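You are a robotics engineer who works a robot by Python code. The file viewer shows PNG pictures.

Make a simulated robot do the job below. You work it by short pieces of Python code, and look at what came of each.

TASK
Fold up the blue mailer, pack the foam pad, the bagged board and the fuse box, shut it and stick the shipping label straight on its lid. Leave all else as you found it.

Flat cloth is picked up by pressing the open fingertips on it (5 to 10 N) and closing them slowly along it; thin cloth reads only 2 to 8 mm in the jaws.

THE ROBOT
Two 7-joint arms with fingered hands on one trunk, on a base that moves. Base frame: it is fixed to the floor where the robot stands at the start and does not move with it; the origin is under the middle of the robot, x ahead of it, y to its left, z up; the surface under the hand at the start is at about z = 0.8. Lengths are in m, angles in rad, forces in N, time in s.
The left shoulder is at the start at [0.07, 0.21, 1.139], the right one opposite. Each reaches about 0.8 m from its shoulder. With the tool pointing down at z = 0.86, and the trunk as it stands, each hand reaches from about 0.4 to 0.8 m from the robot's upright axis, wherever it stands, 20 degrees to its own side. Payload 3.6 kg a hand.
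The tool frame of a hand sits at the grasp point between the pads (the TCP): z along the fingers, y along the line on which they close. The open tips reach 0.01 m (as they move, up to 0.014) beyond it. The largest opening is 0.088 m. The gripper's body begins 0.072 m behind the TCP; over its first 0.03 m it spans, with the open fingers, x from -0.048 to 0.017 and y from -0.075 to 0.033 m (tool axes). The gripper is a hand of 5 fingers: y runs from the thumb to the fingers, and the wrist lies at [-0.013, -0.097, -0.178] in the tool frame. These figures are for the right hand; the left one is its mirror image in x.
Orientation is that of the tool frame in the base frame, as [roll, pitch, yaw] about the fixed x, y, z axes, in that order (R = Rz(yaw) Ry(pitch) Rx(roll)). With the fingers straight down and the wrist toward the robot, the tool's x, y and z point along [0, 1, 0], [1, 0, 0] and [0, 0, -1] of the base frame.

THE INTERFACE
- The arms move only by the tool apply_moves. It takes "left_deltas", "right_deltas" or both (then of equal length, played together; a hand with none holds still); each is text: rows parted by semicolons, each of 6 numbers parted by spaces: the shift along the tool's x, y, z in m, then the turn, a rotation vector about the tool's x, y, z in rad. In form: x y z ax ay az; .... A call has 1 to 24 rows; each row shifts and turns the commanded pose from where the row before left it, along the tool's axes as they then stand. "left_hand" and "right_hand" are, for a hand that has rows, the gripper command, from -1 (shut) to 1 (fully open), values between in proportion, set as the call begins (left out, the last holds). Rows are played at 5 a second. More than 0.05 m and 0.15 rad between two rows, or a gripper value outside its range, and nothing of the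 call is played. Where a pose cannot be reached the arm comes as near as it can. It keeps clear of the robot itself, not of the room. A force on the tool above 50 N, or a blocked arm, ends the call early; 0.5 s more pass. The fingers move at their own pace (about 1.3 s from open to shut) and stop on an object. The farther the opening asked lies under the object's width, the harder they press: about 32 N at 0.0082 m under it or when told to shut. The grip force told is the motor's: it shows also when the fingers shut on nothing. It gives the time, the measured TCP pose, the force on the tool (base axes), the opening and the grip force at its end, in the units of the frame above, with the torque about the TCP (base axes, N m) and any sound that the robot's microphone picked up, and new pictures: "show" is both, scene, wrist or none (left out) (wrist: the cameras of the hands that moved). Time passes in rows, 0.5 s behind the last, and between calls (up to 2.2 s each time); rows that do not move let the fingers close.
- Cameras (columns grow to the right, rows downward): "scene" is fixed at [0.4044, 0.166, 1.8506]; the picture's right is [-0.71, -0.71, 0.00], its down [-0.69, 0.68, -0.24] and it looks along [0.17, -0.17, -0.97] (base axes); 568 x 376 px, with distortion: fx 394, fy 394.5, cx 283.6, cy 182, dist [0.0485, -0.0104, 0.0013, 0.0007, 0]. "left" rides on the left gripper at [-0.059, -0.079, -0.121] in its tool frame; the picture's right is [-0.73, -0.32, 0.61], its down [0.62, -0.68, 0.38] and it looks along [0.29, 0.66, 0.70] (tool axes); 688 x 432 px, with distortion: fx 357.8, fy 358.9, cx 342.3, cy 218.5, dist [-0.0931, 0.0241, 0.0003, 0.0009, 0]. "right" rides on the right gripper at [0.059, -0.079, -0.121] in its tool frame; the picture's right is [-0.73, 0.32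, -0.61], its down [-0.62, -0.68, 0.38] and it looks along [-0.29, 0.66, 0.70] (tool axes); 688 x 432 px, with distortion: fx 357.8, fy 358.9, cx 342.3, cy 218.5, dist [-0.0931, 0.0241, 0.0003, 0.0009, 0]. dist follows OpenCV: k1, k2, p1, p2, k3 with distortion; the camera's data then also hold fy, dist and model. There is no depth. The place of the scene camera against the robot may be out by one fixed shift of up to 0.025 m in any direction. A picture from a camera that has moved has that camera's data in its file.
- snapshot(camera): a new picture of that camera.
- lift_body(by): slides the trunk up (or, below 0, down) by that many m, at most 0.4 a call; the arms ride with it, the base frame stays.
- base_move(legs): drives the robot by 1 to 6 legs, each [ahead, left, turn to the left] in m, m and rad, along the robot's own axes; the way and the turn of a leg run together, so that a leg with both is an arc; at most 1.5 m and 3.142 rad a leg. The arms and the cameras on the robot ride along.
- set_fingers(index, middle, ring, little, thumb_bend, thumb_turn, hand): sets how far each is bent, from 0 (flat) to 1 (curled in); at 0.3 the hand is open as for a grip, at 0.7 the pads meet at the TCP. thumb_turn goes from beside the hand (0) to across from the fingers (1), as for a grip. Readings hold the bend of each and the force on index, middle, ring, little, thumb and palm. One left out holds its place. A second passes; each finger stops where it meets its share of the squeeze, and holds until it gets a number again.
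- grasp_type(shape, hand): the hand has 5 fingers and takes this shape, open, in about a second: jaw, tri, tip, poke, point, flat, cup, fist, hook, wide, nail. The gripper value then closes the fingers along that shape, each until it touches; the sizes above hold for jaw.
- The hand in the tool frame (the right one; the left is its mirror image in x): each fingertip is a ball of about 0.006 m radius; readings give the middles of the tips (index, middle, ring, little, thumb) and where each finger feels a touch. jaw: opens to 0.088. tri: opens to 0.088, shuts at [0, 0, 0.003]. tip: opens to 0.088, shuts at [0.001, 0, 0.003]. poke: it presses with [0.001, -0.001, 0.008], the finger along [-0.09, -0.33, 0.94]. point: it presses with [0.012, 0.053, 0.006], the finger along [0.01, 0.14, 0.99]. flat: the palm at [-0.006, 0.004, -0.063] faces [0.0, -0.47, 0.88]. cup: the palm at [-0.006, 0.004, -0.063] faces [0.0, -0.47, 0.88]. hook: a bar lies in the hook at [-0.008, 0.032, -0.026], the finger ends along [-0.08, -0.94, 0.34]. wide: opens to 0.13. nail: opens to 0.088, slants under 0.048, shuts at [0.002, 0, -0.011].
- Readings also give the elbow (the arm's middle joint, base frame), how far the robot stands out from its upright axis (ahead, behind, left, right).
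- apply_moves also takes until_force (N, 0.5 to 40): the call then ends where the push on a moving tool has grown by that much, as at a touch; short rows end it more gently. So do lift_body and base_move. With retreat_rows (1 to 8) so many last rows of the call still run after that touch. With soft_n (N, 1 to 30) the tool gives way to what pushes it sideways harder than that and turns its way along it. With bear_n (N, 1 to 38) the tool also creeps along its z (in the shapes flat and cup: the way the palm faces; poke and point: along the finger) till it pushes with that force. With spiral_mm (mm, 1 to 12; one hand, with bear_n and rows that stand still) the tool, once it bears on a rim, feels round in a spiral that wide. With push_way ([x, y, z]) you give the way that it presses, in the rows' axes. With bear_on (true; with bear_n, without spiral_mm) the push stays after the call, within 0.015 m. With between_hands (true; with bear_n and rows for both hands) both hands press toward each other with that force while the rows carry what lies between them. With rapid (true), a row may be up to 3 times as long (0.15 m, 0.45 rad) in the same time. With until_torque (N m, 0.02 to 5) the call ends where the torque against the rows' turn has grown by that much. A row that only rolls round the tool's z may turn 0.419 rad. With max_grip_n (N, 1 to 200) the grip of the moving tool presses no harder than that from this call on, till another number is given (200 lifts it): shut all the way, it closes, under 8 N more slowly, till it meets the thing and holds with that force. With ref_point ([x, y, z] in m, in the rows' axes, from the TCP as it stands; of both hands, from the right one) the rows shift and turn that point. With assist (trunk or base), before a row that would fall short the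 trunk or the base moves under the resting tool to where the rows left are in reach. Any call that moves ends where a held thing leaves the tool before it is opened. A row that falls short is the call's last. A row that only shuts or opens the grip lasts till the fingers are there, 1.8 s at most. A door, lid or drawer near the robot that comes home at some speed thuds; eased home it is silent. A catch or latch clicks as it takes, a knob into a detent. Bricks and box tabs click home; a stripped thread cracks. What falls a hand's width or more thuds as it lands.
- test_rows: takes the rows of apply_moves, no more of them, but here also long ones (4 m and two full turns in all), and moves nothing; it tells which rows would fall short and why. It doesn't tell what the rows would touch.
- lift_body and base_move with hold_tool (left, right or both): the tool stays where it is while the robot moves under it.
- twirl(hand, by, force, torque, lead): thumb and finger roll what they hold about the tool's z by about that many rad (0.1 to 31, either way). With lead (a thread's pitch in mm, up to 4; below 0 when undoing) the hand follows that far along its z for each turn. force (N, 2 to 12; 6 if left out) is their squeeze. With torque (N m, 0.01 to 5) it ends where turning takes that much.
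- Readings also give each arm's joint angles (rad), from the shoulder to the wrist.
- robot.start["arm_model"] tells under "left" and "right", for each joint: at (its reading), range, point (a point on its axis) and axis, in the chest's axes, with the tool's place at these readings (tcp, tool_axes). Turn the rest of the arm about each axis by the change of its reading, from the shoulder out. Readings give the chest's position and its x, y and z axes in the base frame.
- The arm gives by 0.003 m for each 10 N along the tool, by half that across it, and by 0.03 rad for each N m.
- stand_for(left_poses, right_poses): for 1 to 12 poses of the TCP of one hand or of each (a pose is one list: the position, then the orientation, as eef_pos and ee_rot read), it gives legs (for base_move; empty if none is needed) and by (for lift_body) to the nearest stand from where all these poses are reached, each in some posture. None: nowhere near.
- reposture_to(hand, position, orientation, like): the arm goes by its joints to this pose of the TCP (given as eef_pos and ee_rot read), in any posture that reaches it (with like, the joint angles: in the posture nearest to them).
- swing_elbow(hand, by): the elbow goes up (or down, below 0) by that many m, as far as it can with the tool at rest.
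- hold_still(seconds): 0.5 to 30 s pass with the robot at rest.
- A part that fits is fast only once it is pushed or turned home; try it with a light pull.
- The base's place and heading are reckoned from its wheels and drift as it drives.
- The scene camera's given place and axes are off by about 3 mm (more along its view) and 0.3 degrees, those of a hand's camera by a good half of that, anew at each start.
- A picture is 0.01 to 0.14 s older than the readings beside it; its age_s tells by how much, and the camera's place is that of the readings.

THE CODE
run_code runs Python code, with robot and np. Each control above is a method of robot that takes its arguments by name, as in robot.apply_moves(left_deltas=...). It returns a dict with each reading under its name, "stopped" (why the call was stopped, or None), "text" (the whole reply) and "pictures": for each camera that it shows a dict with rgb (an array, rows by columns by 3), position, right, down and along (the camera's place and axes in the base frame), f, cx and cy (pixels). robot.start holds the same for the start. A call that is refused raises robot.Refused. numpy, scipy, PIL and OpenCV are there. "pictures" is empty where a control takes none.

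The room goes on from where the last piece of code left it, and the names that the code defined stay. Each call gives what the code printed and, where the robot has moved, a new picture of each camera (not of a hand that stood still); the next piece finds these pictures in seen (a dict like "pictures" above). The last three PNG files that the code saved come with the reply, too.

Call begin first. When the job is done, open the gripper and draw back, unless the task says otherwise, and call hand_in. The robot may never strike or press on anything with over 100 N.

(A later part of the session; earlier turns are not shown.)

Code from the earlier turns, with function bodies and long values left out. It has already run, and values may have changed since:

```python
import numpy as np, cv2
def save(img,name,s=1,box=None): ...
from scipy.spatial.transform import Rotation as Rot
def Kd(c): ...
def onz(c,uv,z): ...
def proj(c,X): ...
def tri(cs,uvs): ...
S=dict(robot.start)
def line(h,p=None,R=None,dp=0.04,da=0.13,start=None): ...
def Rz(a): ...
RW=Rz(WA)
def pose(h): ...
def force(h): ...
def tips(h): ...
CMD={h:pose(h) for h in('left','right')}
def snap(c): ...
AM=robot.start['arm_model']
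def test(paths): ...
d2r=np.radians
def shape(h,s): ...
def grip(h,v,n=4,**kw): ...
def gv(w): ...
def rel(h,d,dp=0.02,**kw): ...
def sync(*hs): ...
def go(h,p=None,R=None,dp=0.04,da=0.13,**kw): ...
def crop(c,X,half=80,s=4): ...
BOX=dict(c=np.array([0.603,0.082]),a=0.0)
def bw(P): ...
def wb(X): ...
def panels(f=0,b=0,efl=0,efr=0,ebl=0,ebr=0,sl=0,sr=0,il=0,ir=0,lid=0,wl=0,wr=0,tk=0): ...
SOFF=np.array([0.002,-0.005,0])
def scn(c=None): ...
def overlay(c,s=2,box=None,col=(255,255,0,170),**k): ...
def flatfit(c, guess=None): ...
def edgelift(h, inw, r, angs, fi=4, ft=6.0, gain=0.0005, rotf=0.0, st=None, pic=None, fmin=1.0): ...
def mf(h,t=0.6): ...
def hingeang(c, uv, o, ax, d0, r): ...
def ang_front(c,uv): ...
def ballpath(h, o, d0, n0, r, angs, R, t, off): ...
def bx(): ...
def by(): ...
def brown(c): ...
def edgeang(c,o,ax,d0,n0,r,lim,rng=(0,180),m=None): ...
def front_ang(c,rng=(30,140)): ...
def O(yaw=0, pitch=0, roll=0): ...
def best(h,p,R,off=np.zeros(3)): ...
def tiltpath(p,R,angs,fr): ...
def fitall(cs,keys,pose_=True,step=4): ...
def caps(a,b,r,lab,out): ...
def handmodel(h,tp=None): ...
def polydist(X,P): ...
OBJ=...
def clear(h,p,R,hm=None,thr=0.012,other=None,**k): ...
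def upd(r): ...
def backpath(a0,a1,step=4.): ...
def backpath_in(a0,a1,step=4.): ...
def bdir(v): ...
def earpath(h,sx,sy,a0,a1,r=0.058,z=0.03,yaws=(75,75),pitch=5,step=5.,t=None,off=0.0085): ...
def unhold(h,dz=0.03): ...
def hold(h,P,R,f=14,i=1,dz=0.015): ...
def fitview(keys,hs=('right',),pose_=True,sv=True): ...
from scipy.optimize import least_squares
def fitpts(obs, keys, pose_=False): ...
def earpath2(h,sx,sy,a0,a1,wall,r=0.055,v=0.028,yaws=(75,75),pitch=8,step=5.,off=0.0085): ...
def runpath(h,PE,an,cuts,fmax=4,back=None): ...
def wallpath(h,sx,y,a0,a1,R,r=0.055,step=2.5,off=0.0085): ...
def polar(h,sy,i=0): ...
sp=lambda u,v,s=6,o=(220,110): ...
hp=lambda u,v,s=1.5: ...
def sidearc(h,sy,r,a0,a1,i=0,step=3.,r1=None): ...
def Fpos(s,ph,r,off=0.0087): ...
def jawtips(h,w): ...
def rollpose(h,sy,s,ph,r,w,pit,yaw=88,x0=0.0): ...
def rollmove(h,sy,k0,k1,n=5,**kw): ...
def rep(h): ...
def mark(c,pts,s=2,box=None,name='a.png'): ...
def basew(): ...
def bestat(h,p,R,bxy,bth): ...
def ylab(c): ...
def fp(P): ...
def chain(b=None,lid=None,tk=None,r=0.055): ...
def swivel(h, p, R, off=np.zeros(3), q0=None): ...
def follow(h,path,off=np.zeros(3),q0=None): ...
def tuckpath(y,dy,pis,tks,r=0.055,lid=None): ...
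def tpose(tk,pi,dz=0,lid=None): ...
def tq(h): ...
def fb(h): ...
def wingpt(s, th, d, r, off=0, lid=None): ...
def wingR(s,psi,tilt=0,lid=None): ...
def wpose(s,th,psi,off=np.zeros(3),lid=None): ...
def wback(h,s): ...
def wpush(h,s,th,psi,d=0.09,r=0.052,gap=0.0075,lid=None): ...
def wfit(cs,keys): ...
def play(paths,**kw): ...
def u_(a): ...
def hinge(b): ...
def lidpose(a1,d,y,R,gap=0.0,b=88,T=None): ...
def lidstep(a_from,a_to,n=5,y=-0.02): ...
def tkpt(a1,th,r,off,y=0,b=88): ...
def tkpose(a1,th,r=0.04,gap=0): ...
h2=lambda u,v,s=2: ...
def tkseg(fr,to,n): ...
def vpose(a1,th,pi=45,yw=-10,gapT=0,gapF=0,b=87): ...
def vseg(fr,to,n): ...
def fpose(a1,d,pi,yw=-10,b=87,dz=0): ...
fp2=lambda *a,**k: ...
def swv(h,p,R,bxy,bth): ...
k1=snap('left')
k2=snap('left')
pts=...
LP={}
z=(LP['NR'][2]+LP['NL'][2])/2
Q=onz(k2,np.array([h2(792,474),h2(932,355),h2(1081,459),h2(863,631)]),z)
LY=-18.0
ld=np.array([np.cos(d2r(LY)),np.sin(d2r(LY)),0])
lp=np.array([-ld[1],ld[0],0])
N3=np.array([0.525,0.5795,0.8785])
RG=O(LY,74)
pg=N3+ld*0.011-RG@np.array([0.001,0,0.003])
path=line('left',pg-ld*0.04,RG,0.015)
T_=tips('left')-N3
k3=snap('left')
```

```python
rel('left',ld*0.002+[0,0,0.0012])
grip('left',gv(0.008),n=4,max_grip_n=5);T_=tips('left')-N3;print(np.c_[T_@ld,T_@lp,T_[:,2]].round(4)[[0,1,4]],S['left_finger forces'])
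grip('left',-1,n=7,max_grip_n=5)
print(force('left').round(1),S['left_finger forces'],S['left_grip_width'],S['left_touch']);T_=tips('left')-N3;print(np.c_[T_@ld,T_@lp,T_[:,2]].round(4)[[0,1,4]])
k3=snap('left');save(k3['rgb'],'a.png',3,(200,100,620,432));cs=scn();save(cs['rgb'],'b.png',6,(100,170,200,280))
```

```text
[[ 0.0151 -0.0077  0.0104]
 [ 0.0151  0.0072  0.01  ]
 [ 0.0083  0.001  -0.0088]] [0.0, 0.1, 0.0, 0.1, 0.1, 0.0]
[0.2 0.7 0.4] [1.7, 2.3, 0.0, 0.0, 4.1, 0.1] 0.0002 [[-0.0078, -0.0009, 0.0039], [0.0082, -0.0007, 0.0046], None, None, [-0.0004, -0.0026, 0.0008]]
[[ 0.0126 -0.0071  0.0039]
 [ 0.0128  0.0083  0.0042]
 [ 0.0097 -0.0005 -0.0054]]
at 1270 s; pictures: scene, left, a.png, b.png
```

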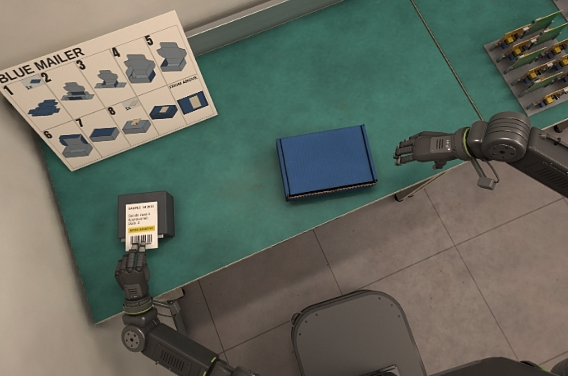

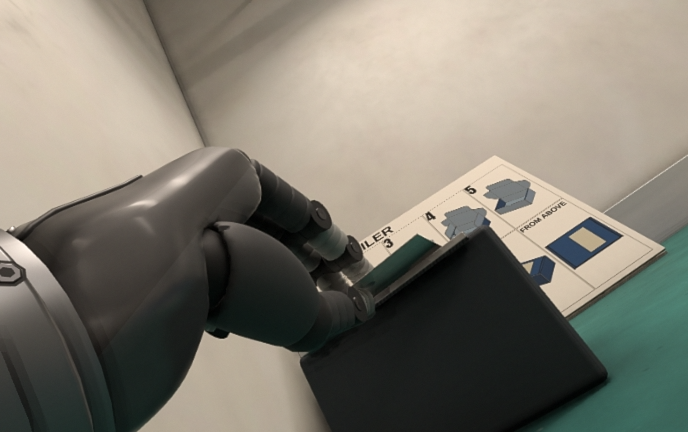

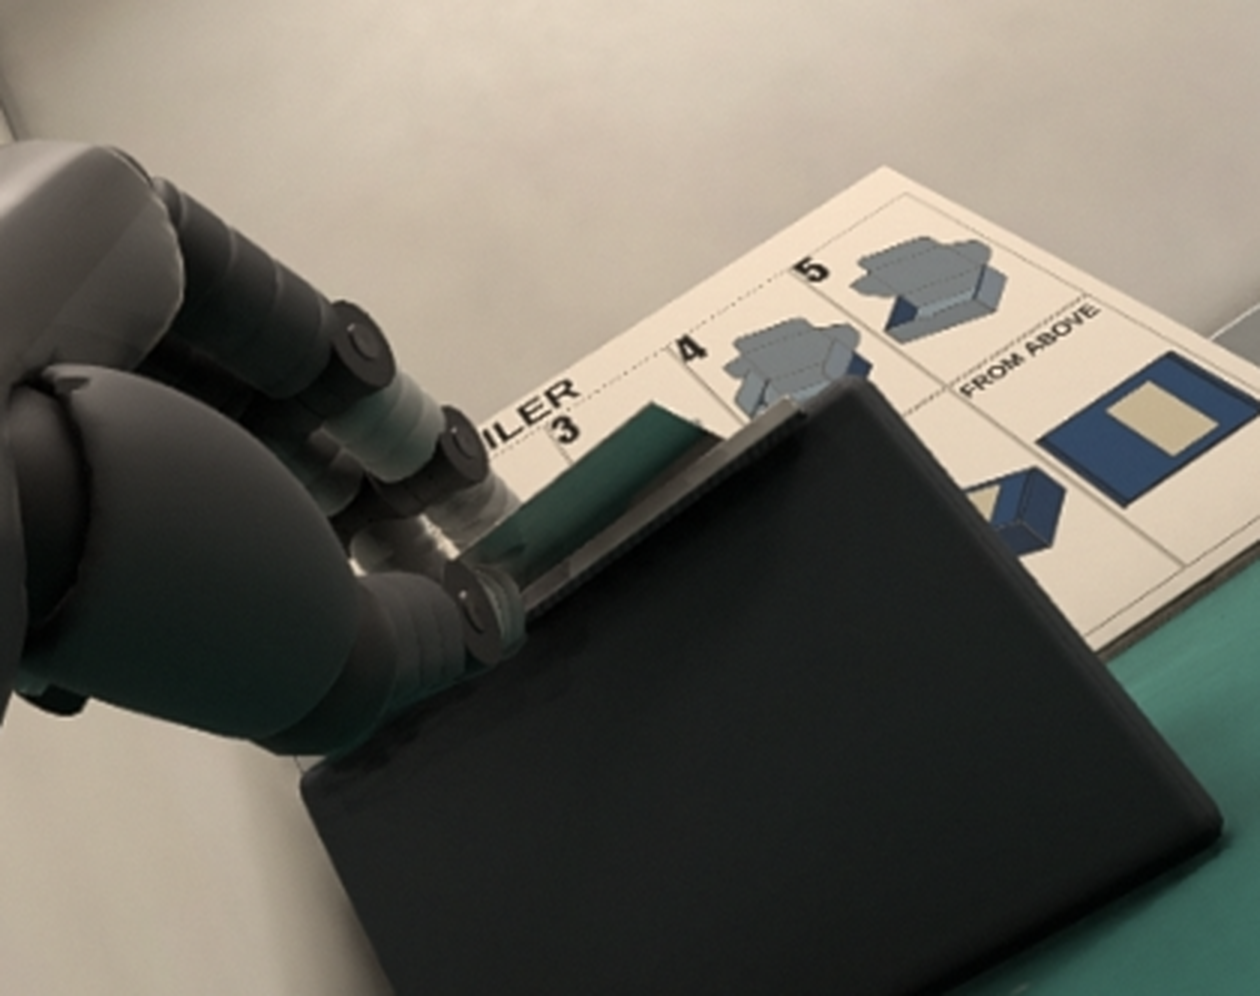

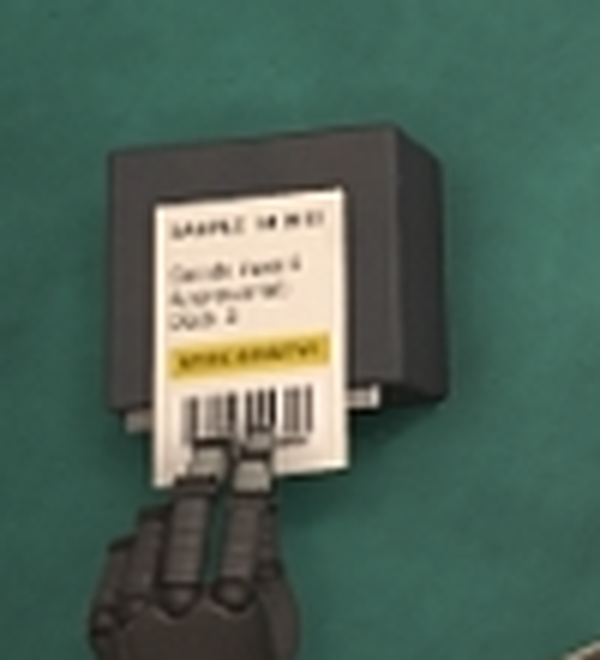

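```python
grip('left',-1,n=3,max_grip_n=8)
p0,R=CMD['left']
for k in range(1,7):
    play({'left':[(p0+[0,0,0.003*k],R)]*2})
    f=force('left');print(k,np.round([f@ld,f@lp,f[2]],1),S['left_finger forces'],S['left_grip_width'])
    if np.linalg.norm(f)>4: break
k3=snap('left');save(k3['rgb'],'a.png',3,(200,100,620,432));cs=scn();save(cs['rgb'],'b.png',6,(100,170,200,280))
```

```text
1 [-0.4 -0.5  0.2] [2.9, 3.6, 0.0, 0.1, 6.3, 0.0] 0.0001
2 [-0.9 -1.   0. ] [3.0, 3.6, 0.0, 0.0, 6.3, 0.0] 0.0001
3 [0.6 1.4 0. ] [2.9, 3.5, 0.1, 0.1, 6.3, 0.1] 0.0001
4 [-0.1  0.2  0.3] [2.9, 3.3, 0.0, 0.1, 6.2, 0.0] 0.0001
5 [-0.6 -0.2  0.6] [3.0, 3.3, 0.1, 0.1, 6.2, 0.0] 0.0001
6 [-0.1  0.4  0. ] [3.0, 3.3, 0.0, 0.0, 6.3, 0.1] 0.0001
at 1274 s; pictures: scene, left, a.png, b.png
```

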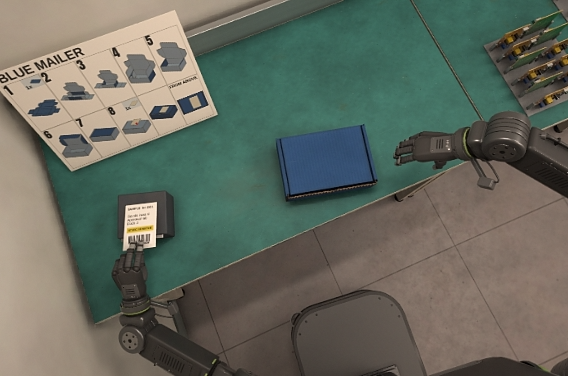

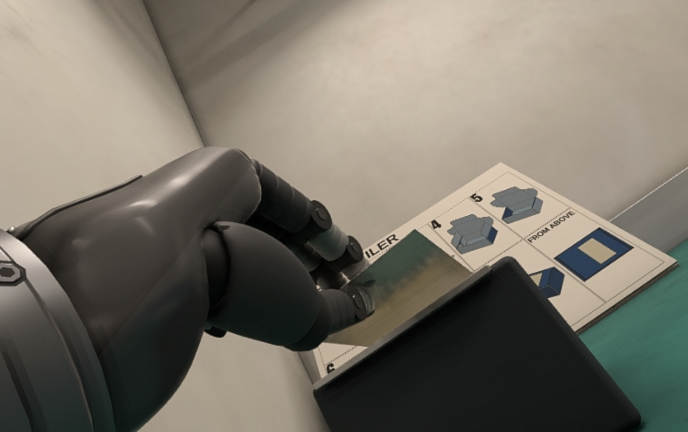

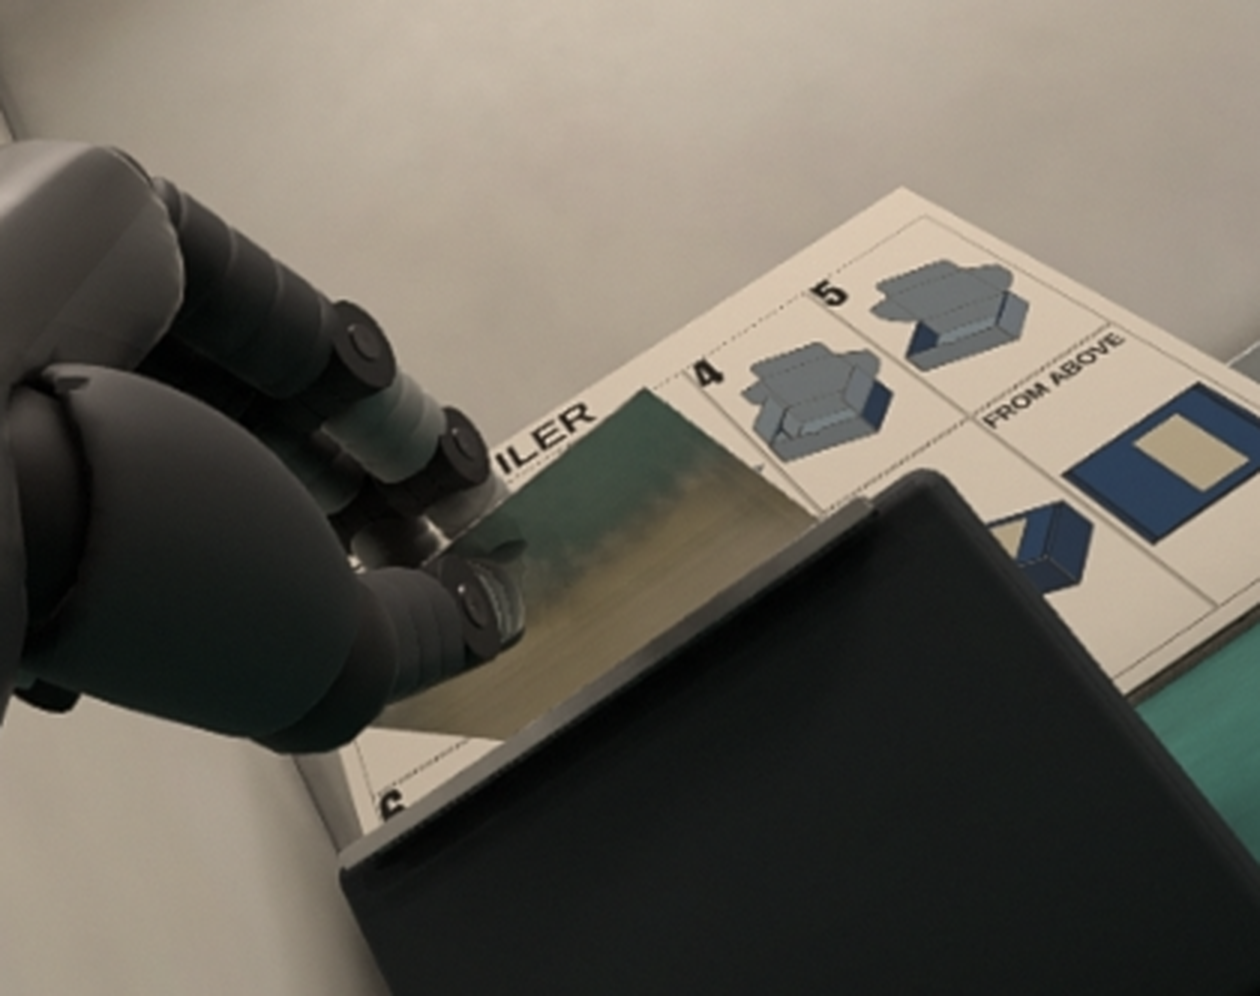

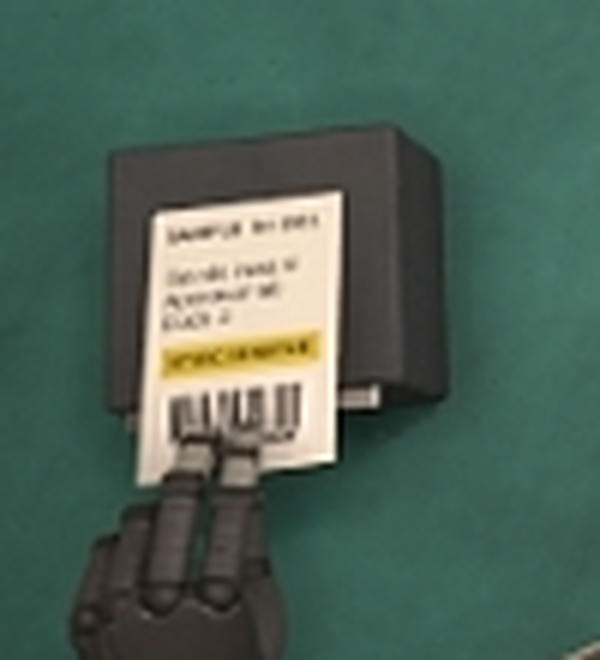

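```python
p1,R=CMD['left']
for k in range(1,5):
    play({'left':line('left',p1+[0,0,0.016*k],R,0.004)})
    f=force('left');print(k,np.round([f@ld,f@lp,f[2]],1),S['left_finger forces'],S['left_grip_width'])
    if np.linalg.norm(f)>4: break
k3=snap('left');save(k3['rgb'],'a.png',3,(200,100,620,432));cs=scn();save(cs['rgb'],'b.png',6,(90,170,200,280))
print(S['left_joint angles'],RW.T@np.array(S['left_elbow']))
```

```text
1 [-0.4  0.5 -0.4] [3.2, 3.2, 0.1, 0.1, 6.4, 0.1] 0.0002
2 [-0.1  0.   0.8] [2.9, 3.1, 0.0, 0.0, 6.1, 0.1] 0.0001
3 [ 0.5 -0.3 -0.3] [3.0, 3.2, 0.0, 0.0, 6.1, 0.0] 0.0001
4 [0.4 0.9 0.1] [2.9, 3.1, 0.1, 0.1, 6.1, 0.0] 0.0001
[0.138, 0.356, 0.742, 1.368, 2.087, -0.962, -1.656] [0.1168 0.4674 0.9054]
at 1279 s; pictures: scene, left, a.png, b.png
```

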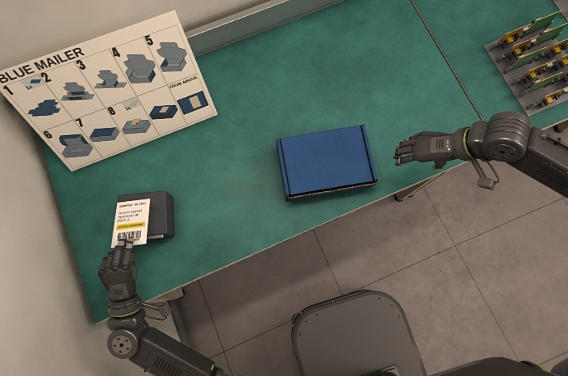

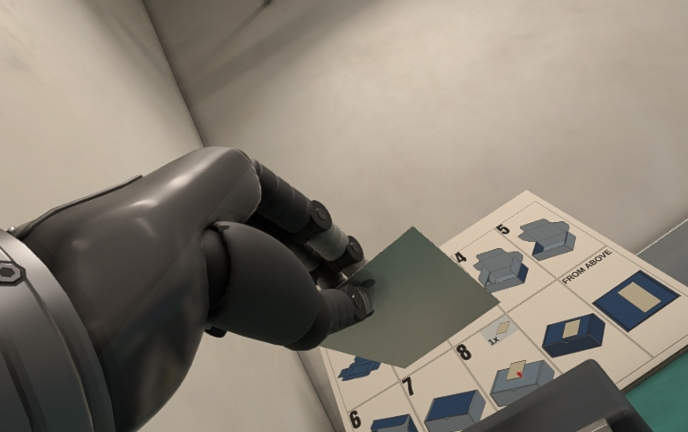

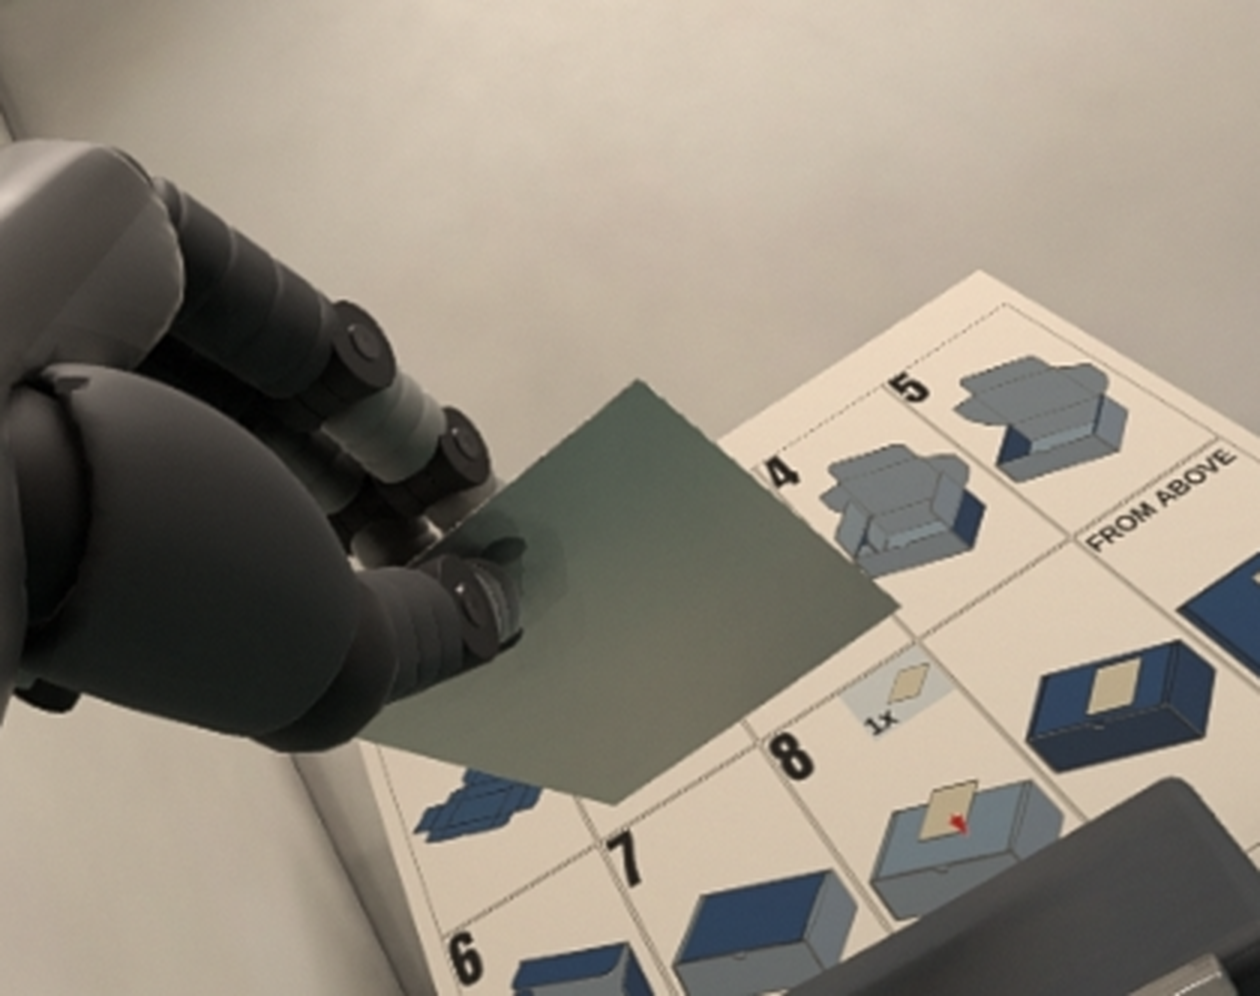

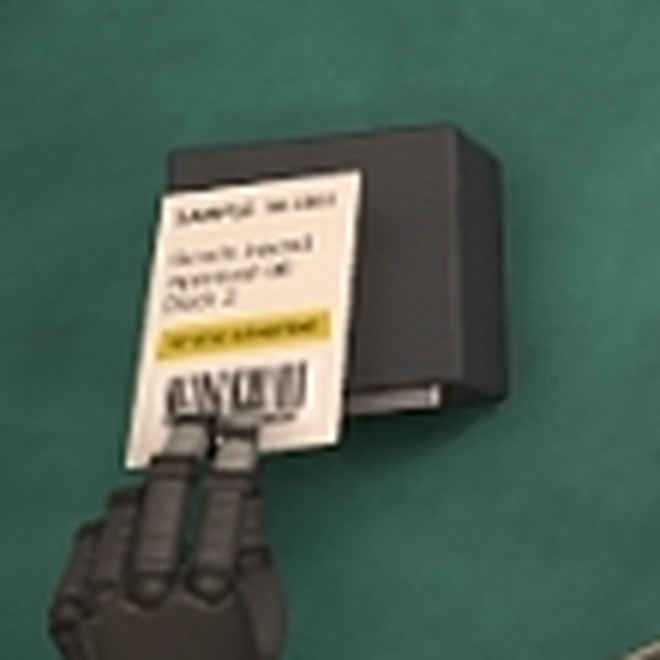

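```python
cs=scn();cl=snap('left');cr=snap('right')
overlay(cs,3,(150,40,480,330)).save('a.png')
save(cl['rgb'],'b.png',2)
overlay(cr,2).save('c.png')
print(rep('left'),rep('right'),SOFF, basew())
```

```text
F [0.7 0.7 0.1] w 0.0001 [2.9, 3.1, 0.1, 0.1, 6.1, 0.0] mid [-0.1326  0.4853  0.1619] th [-0.1349  0.4784  0.1533]
F [0.4 0.5 0.1] w 0.069 [0.0, 0.1, 0.1, 0.0, 0.0, 0.1] mid [-0.0561 -0.1447  0.1886] th [-0.0919 -0.218   0.1897]
None None [ 0.002 -0.005  0.   ] (array([-0.0458,  0.1506]), -0.124)
at 1279 s; pictures: a.png, b.png, c.png
```

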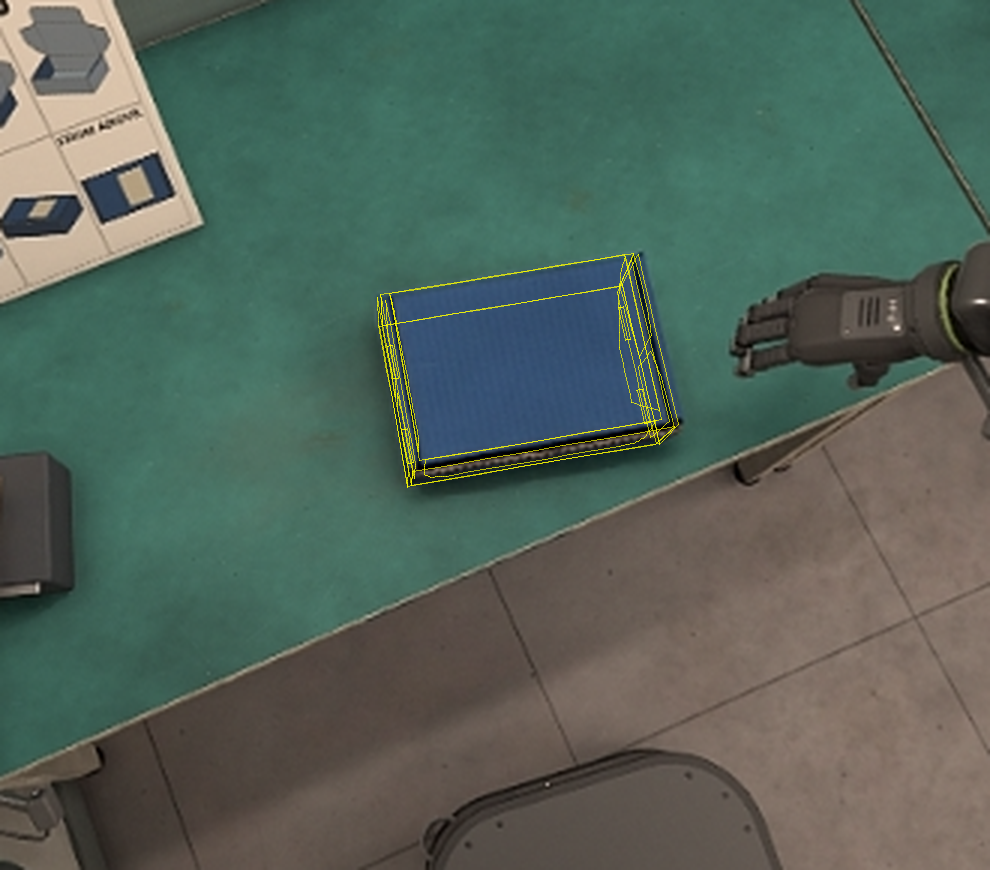

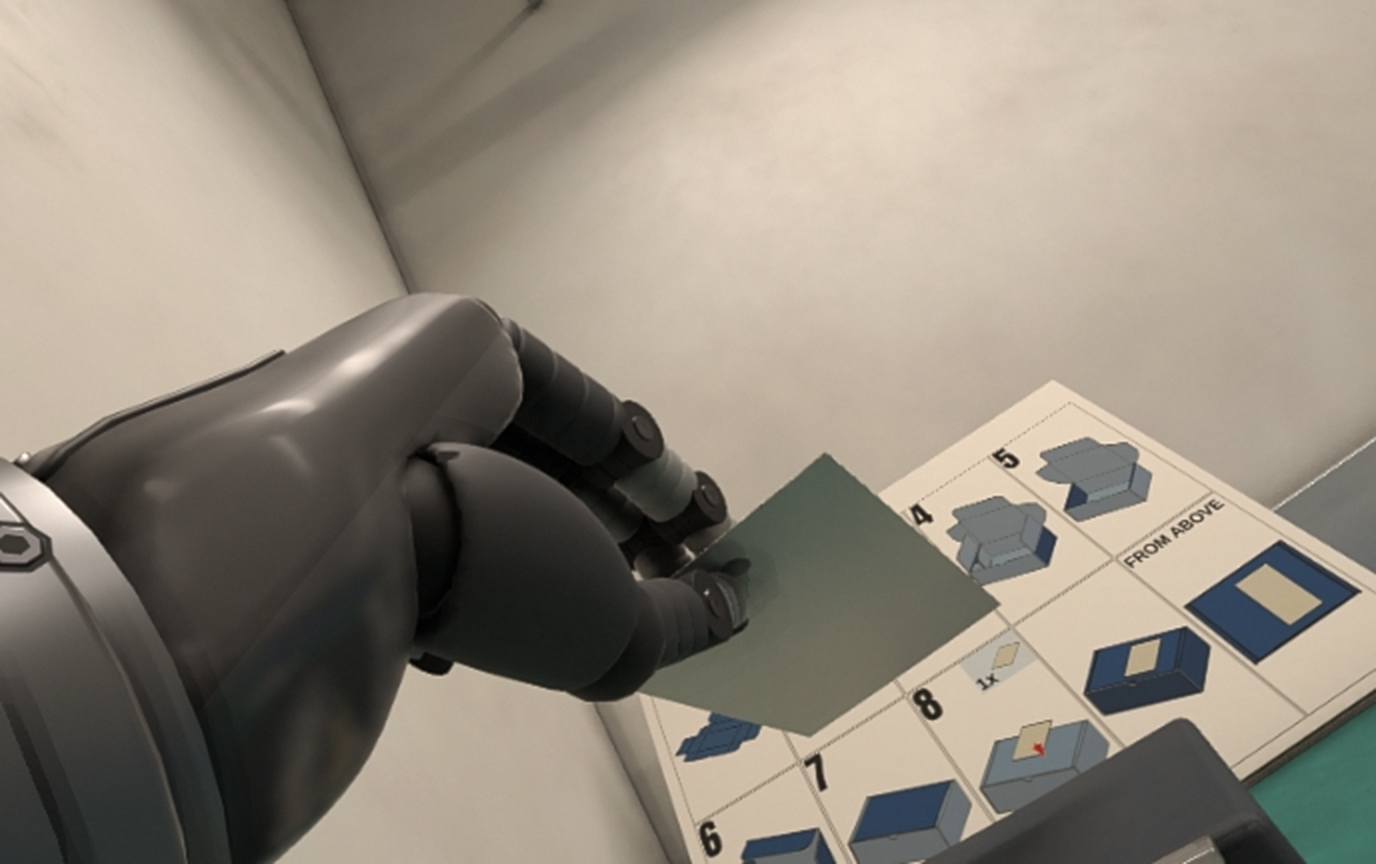

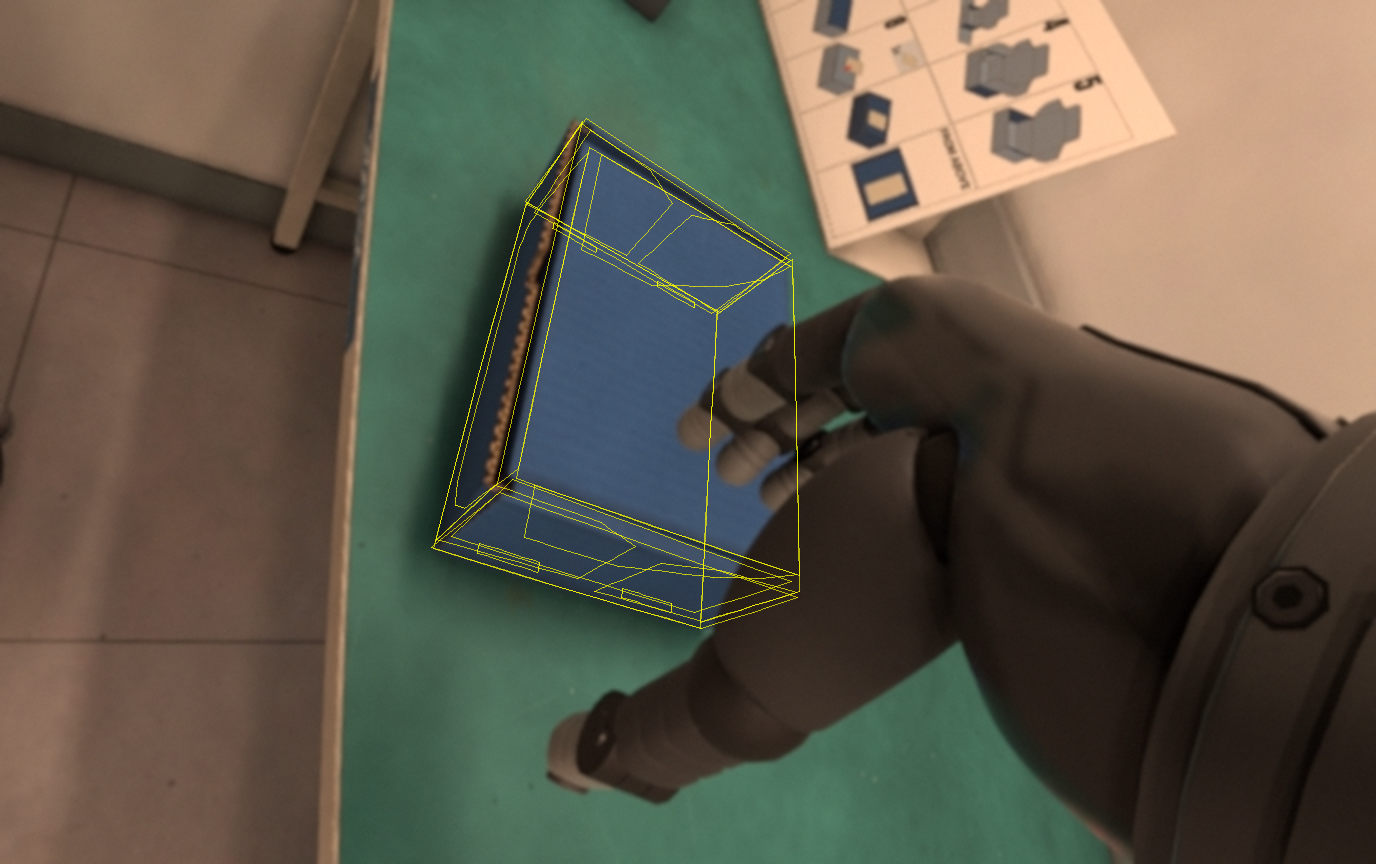

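```python
save(cs['rgb'],'a.png',6,(20,170,170,310))
save(cl['rgb'],'b.png',8,(560,230,688,350))
save(cl['rgb'],'c.png',5,(300,205,520,385))
```

```text
at 1279 s; pictures: a.png, b.png, c.png
```

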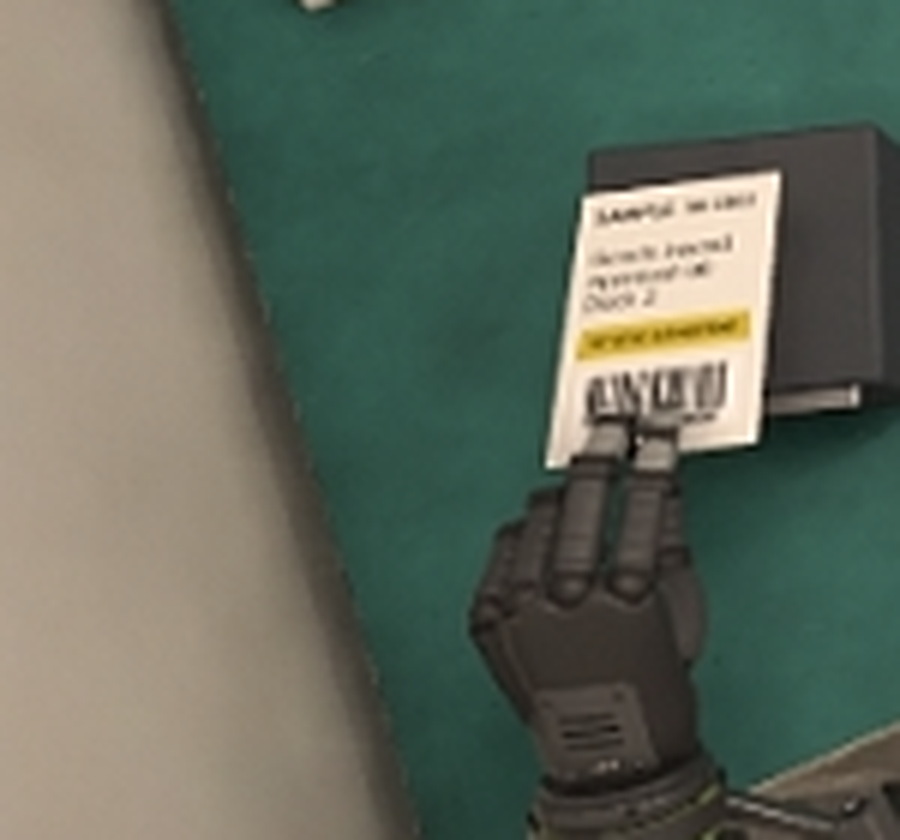

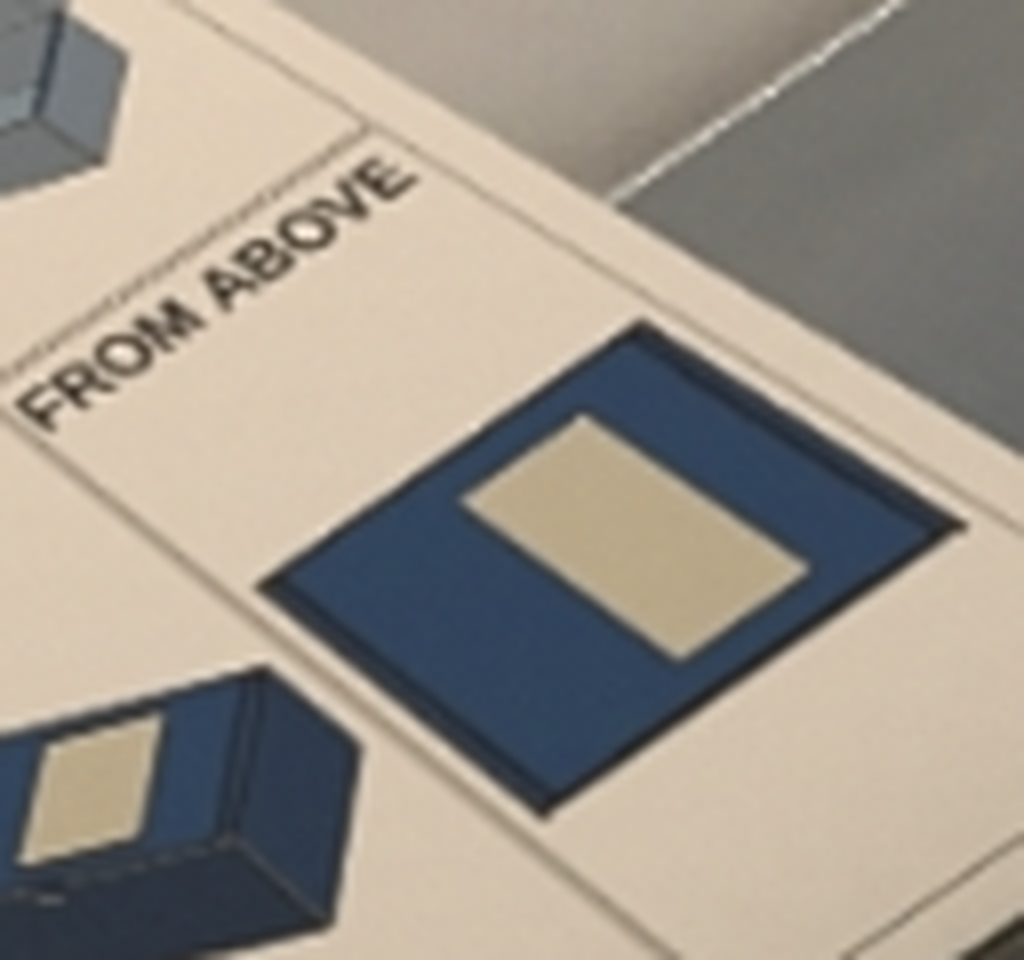

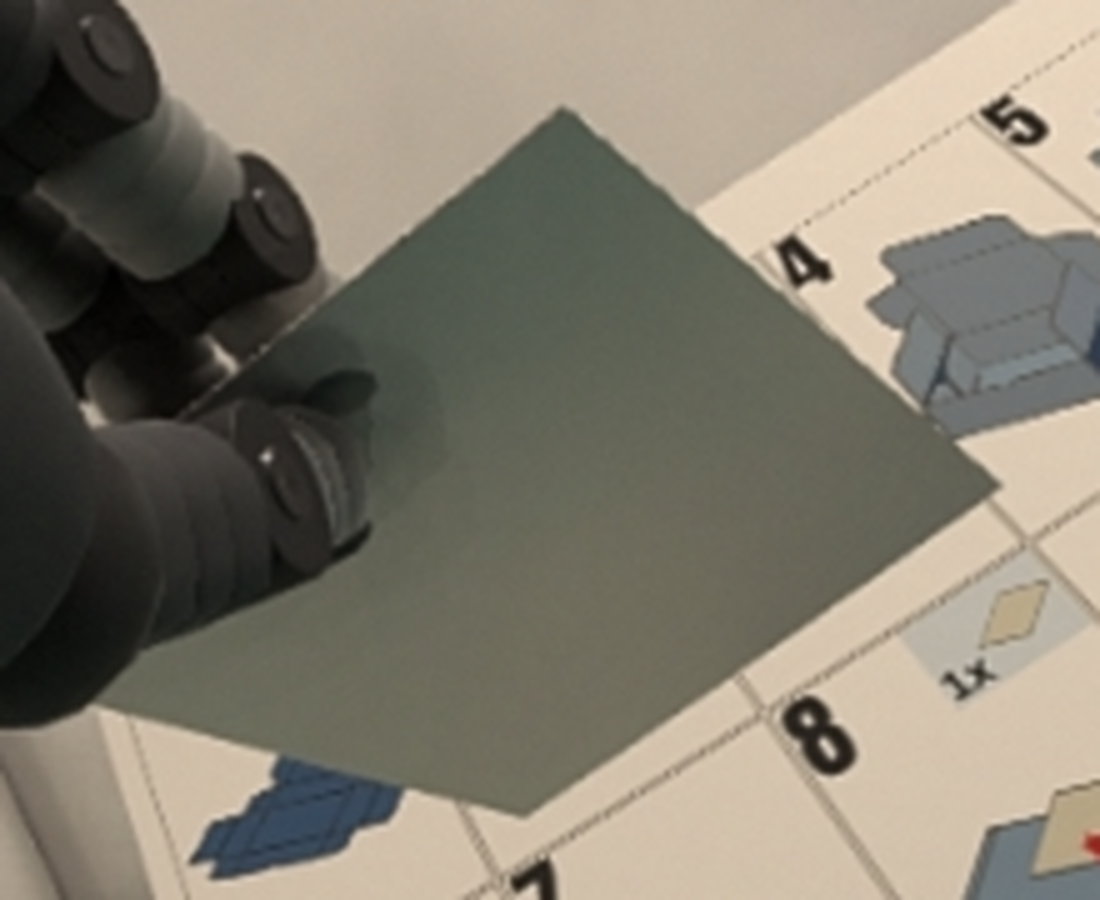

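```python
def z2(u,v,s,o): return np.array([o[0]+u/s-0.5,o[1]+v/s-0.5])
# card
K,d=Kd(cl)
def und(P): return cv2.undistortPoints(np.array(P,float).reshape(-1,1,2),K,d).reshape(-1,2)
B=[z2(u,v,8,(560,230)) for u,v in [(256,586),(642,316),(968,524),(545,820)]] # back-left, back-right, front-right, front-left
Lb=[z2(u,v,8,(560,230)) for u,v in [(459,499),(581,412),(810,568),(679,662)]]
H=cv2.getPerspectiveTransform(und(B).astype('f4'),np.array([[0.081,0.116],[0.081,-0.116],[-0.081,-0.116],[-0.081,0.116]],'f4'))
print(cv2.perspectiveTransform(und(Lb).reshape(-1,1,2),H).reshape(-1,2).round(4))
# label in hand: corners NR, FR, FL, NL
uL=[z2(u,v,5,(300,205)) for u,v in [(563,104),(1002,486),(526,818)]]
uS=[z2(u,v,6,(20,170)) for u,v in [(758,443),(781,170),(583,195),(546,469)]]
p,R=pose('left')
for a,b in zip(uL,uS):
    X=tri([cl,cs],[a,b]);X=X[0] if isinstance(X,tuple) else X
    print(np.round(X,4),np.round(R.T@(X-p),4))
LW,LL=0.076,0.114
def lcorn(v,w=LW,l=LL):
    # tool-frame: label frame z long, x width ; v = near-edge middle, rotvec
    Rl=Rot.from_rotvec(v[3:6]).as_matrix()
    return v[:3]+np.array([[-w/2,0,0],[-w/2,0,l],[w/2,0,l],[w/2,0,0]])@Rl.T
def res(v):
    C=p+lcorn(v)@R.T
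    return np.r_[(proj(cl,C[:3])-uL).ravel(),(proj(cs,C+np.r_[v[6:8],0])-uS).ravel(),v[6:8]/0.004*0.5]
r=least_squares(res,np.r_[0,0,-0.01,0,0,0,0,0],x_scale=[.001]*3+[.01]*3+[.001]*2)
print(r.x.round(4),np.degrees(r.x[3:6]).round(1),res(r.x).round(1));VL=r.x
print((p+lcorn(VL)@R.T).round(4))
print(np.round(S['left_fingertips'],4))
```

```text
[[ 0.0591  0.0176]
 [ 0.0597 -0.0556]
 [-0.0581 -0.0555]
 [-0.0588  0.0184]]
[0.5145 0.5432 0.9663] [-0.0371  0.0005 -0.0094]
[0.6199 0.5105 0.9312] [-0.0351 -0.0029  0.1064]
[0.6422 0.5838 0.9292] [ 0.0415 -0.0053  0.1051]
[ 0.001   0.0005 -0.008   0.0407  0.0135 -0.0338 -0.0009  0.0015] [ 2.3  0.8 -1.9] [ 0.1  0.1  0.1 -0.1 -0.2  0.  -0.6 -0.4 -0.1  0.5  0.6  0.3  0.1 -0.4 -0.1  0.2]
[[0.5166 0.5427 0.9669]
 [0.6198 0.5101 0.9312]
 [0.642  0.5828 0.929 ]
 [0.5388 0.6153 0.9647]]
[[-0.0073  0.0027  0.0027]
 [ 0.0069  0.0028  0.0016]
 [ 0.0212 -0.0045 -0.0553]
 [ 0.0307 -0.0043 -0.0592]
 [-0.0001 -0.006   0.0023]]
at 1279 s; pictures: none, as the robot has not moved
```

```python
ya=np.degrees(BOX['a'])
def labpose(tilt,xf,y,zf,yaw=0,roll=0):
    # tool pose so that the label's far-edge middle is at box (xf,y,zf), label sloping down forward by tilt
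    Rlab=O(ya+yaw,90-tilt,0)@Rz(d2r(roll))
    Rl=Rot.from_rotvec(VL[3:6]).as_matrix()
    R=Rlab@Rl.T
    far=lcorn(VL)[1:3].mean(0)
    return bw([xf,y,zf])-R@far,R
pP,RP=labpose(18,0.058,-0.0185,0.0765)
print(pP.round(4),wb(pP).round(4), wb(pP+lcorn(VL)@RP.T).round(4))
print('clear',clear('left',pP,RP,thr=0.03))
sync('left')
pH=pP+[0,0,0.05]
print(test({'left':line('left',pH,RP,0.025)}))
print(S['left_joints'] if 'left_joints' in S else [k for k in S])
```

```text
[0.5061 0.0697 0.9126] [-0.0429 -0.0196  0.1091] [[-0.0504 -0.0565  0.1117]
 [ 0.058  -0.0565  0.0765]
 [ 0.058   0.0195  0.0765]
 [-0.0504  0.0195  0.1117]]
clear front/thumb0 12, lid/thumb1 16, tuck/thumb1 18
left hand would fall short: row 17, 19, 20, 21 (row 17: the arm would meet the robot's body; short by 0.019 m and 0.0 rad; another posture of the arm reaches the last pose; with assist the robot looks for a place from which the rows are in reach)
['stopped', 'text', 'time_s', 'left_eef_pos', 'left_ee_rot', 'left_wrist_force', 'left_wrist_torque', 'left_grip_width', 'left_gripper_force', 'left_shape', 'left_bend', 'left_finger forces', 'left_fingertips', 'left_joint angles', 'left_elbow', 'right_eef_pos', 'right_ee_rot', 'right_wrist_force', 'right_wrist_torque', 'right_grip_width', 'right_gripper_force', 'right_shape', 'right_bend', 'right_finger forces', 'right_fingertips', 'right_joint angles', 'right_elbow', 'trunk travel left (down, up)', 'robot x, y, heading', 'stands out', 'chest position', 'chest axes', 'pictures', 'arm_model', "left joints allow a turn about the tool's z of", "right joints allow a turn about the tool's z of", 'left_mean force', 'right_mean force', 'right_touch', 'stopped in row 19 (right hand)', 'stopped in row 10 (right hand)', 'left hand out of reach, approached as far as the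 arm can', 'left_still pressing with', 'stopped in row 9 (left hand)', 'left_touch', 'stopped in row 15 (right hand)', 'stopped in row 6 (left hand)', 'stopped in row 11 (right hand)', 'stopped in row 16 (right hand)', 'stopped in row 10 (left hand)', 'stopped in row 11 (left hand)', 'stopped in row 12 (right hand)', 'right_still pressing with', 'stopped in row 15 (left hand)', 'stopped in row 12 (left hand)', 'stopped in row 14 (left hand)', 'stopped in row 16 (left hand)', 'heard', 'stopped in row 14 (right hand)', 'stopped in row 13 (right hand)', 'stopped in row 6 (right hand)', 'stopped in row 1 (right hand)', 'stopped in row 3 (left hand)', 'stopped in row 9 (right hand)', 'stopped in row 8 (left hand)']
at 1279 s; pictures: scene
```

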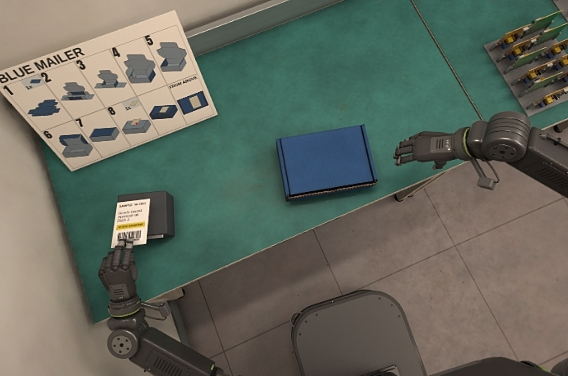

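```python
pR_=bw([0.046,-0.0185,0.087])
for bxy,bt in [((-0.046,0.151),-7),((-0.046,0.0),-7),((-0.046,-0.08),-7),((0.0,-0.05),0),((0.0,-0.1),0),((-0.02,-0.1),5),((0.0,-0.15),5),((0.03,-0.15),15)]:
    print(bxy,bt)
    print('  L',swv('left',pP,RP,np.array(bxy),d2r(bt)))
    print('  R90',swv('right',pR_,O(ya+90,10),np.array(bxy),d2r(bt))[:2])
print(S['stands out'],S['left_joint angles'],S['right_joint angles'],np.round(AM['left']['range'],2).tolist())
```

```text
(-0.046, 0.151) -7
  L ['0.54 [ 0.4  0.2 -1.   1.5 -1.7 -0.9  1.9] el[0.17 0.38 0.9 ]', '0.51 [ 0.2  0.1 -0.8  1.5 -1.9 -0.7  2. ] el[0.13 0.36 0.89]', '0.10 [ 0.8  0.3 -1.6  1.5 -1.2 -1.3  2. ] el[0.26 0.4  0.97]']
  R90 ['0.30 [ 1.3  0.1 -1.4  0.5  2.2 -1.1 -1.4] el[ 0.29 -0.11  1.11]', '0.30 [ 1.3  0.1 -1.4  0.5  2.2 -1.1 -1.4] el[ 0.29 -0.11  1.11]']
(-0.046, 0.0) -7
  L ['0.74 [ 0.   0.5 -0.6  1.8 -1.9 -0.6  2.2] el[0.09 0.32 0.9 ]', '0.70 [ 0.1  0.6 -0.7  1.8 -1.8 -0.7  2.2] el[0.12 0.34 0.92]', '0.49 [-0.1  0.1 -0.2  1.8  0.2  0.3 -0.2] el[0.04 0.22 0.88]']
  R90 []
(-0.046, -0.08) -7
  L ['0.71 [-0.1  0.4 -0.2  1.8  0.6  0.4 -0.3] el[0.05 0.23 0.9 ]', '0.60 [ 0.   0.7 -0.6  1.8 -1.9 -0.7  2.4] el[0.09 0.31 0.94]', '0.56 [-0.   0.6 -0.5  1.8 -2.  -0.6  2.4] el[0.08 0.29 0.93]']
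  R90 []
(0.0, -0.05) 0
  L ['0.66 [-0.   0.6 -0.6  1.9 -2.  -0.6  2.3] el[0.09 0.31 0.91]', '0.66 [ 0.1  0.6 -0.7  1.9 -1.9 -0.7  2.3] el[0.1  0.32 0.92]', '0.66 [-0.2  0.3 -0.3  1.9  0.4  0.3 -0.3] el[0.04 0.23 0.88]']
  R90 ['0.54 [ 1.3  0.1 -1.6  1.   2.  -0.7 -0.8] el[ 0.37 -0.27  1.11]', '0.54 [ 1.3  0.1 -1.6  1.   2.  -0.7 -0.8] el[ 0.37 -0.27  1.11]']
(0.0, -0.1) 0
  L ['0.65 [-0.2  0.5 -0.3  1.9  0.7  0.4 -0.3] el[0.05 0.24 0.9 ]', '0.62 [-0.2  0.2 -0.1  1.9 -0.1  0.3  0.3] el[0.03 0.17 0.88]', '0.56 [-0.   0.7 -0.6  1.9 -2.  -0.6  2.4] el[0.09 0.3  0.94]']
  R90 ['0.37 [ 1.3 -0.  -1.6  0.8  2.  -0.7 -0.8] el[ 0.36 -0.27  1.11]', '0.37 [ 1.3 -0.  -1.6  0.8  1.9 -0.7 -0.8] el[ 0.36 -0.27  1.11]']
(-0.02, -0.1) 5
  L ['0.77 [ 0.   0.5 -0.5  1.7  0.8  0.4 -0.4] el[0.05 0.25 0.91]', '0.65 [-0.1  0.2 -0.3  1.7 -0.   0.3  0.2] el[0.03 0.18 0.88]', '0.50 [ 0.2  0.6 -0.7  1.7 -2.  -0.6  2.5] el[0.07 0.28 0.93]']
  R90 ['0.47 [ 1.3  0.1 -1.6  0.8  2.  -0.7 -0.8] el[ 0.36 -0.27  1.11]', '0.47 [ 1.3  0.1 -1.6  0.8  2.  -0.7 -0.8] el[ 0.36 -0.27  1.11]']
(0.0, -0.15) 5
  L ['0.73 [ 0.1  0.8 -0.7  1.8  1.1  0.7 -0.5] el[0.08 0.27 0.96]', '0.73 [-0.1  0.4 -0.2  1.8  0.1  0.4  0.2] el[0.03 0.18 0.9 ]', '0.40 [ 0.6  1.  -1.4  1.8 -1.7 -1.   2.5] el[0.14 0.31 1.02]']
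  R90 ['0.35 [ 1.3 -0.  -1.6  0.7  1.9 -0.7 -0.7] el[ 0.38 -0.28  1.11]', '0.35 [ 1.3 -0.  -1.6  0.7  1.9 -0.7 -0.7] el[ 0.37 -0.28  1.11]']
(0.03, -0.15) 15
  L ['0.75 [ 0.   0.4 -0.5  1.8  0.3  0.4  0.1] el[0.03 0.19 0.9 ]', '0.72 [ 0.3  0.7 -1.   1.8  1.2  0.7 -0.6] el[0.08 0.28 0.96]', '0.49 [ 0.6  0.8 -1.3  1.8 -1.8 -0.9  2.5] el[0.11 0.3  0.99]']
  R90 ['0.74 [ 1.4  0.3 -1.8  1.3  1.7 -0.5 -0.2] el[ 0.45 -0.33  1.13]', '0.72 [ 1.5  0.3 -1.8  1.3  1.8 -0.4 -0.2] el[ 0.45 -0.33  1.14]']
[0.565, 0.267, 0.591, 0.523] [0.138, 0.356, 0.742, 1.368, 2.087, -0.962, -1.656] [1.169, 0.963, -1.079, 1.847, 1.593, -1.164, -0.325] [[-1.15, 2.97], [-0.4, 2.57], [-2.57, 2.57], [0.03, 2.51], [-2.86, 2.86], [-1.41, 1.41], [-3.0, 3.0]]
at 1279 s; pictures: none, as the robot has not moved
```

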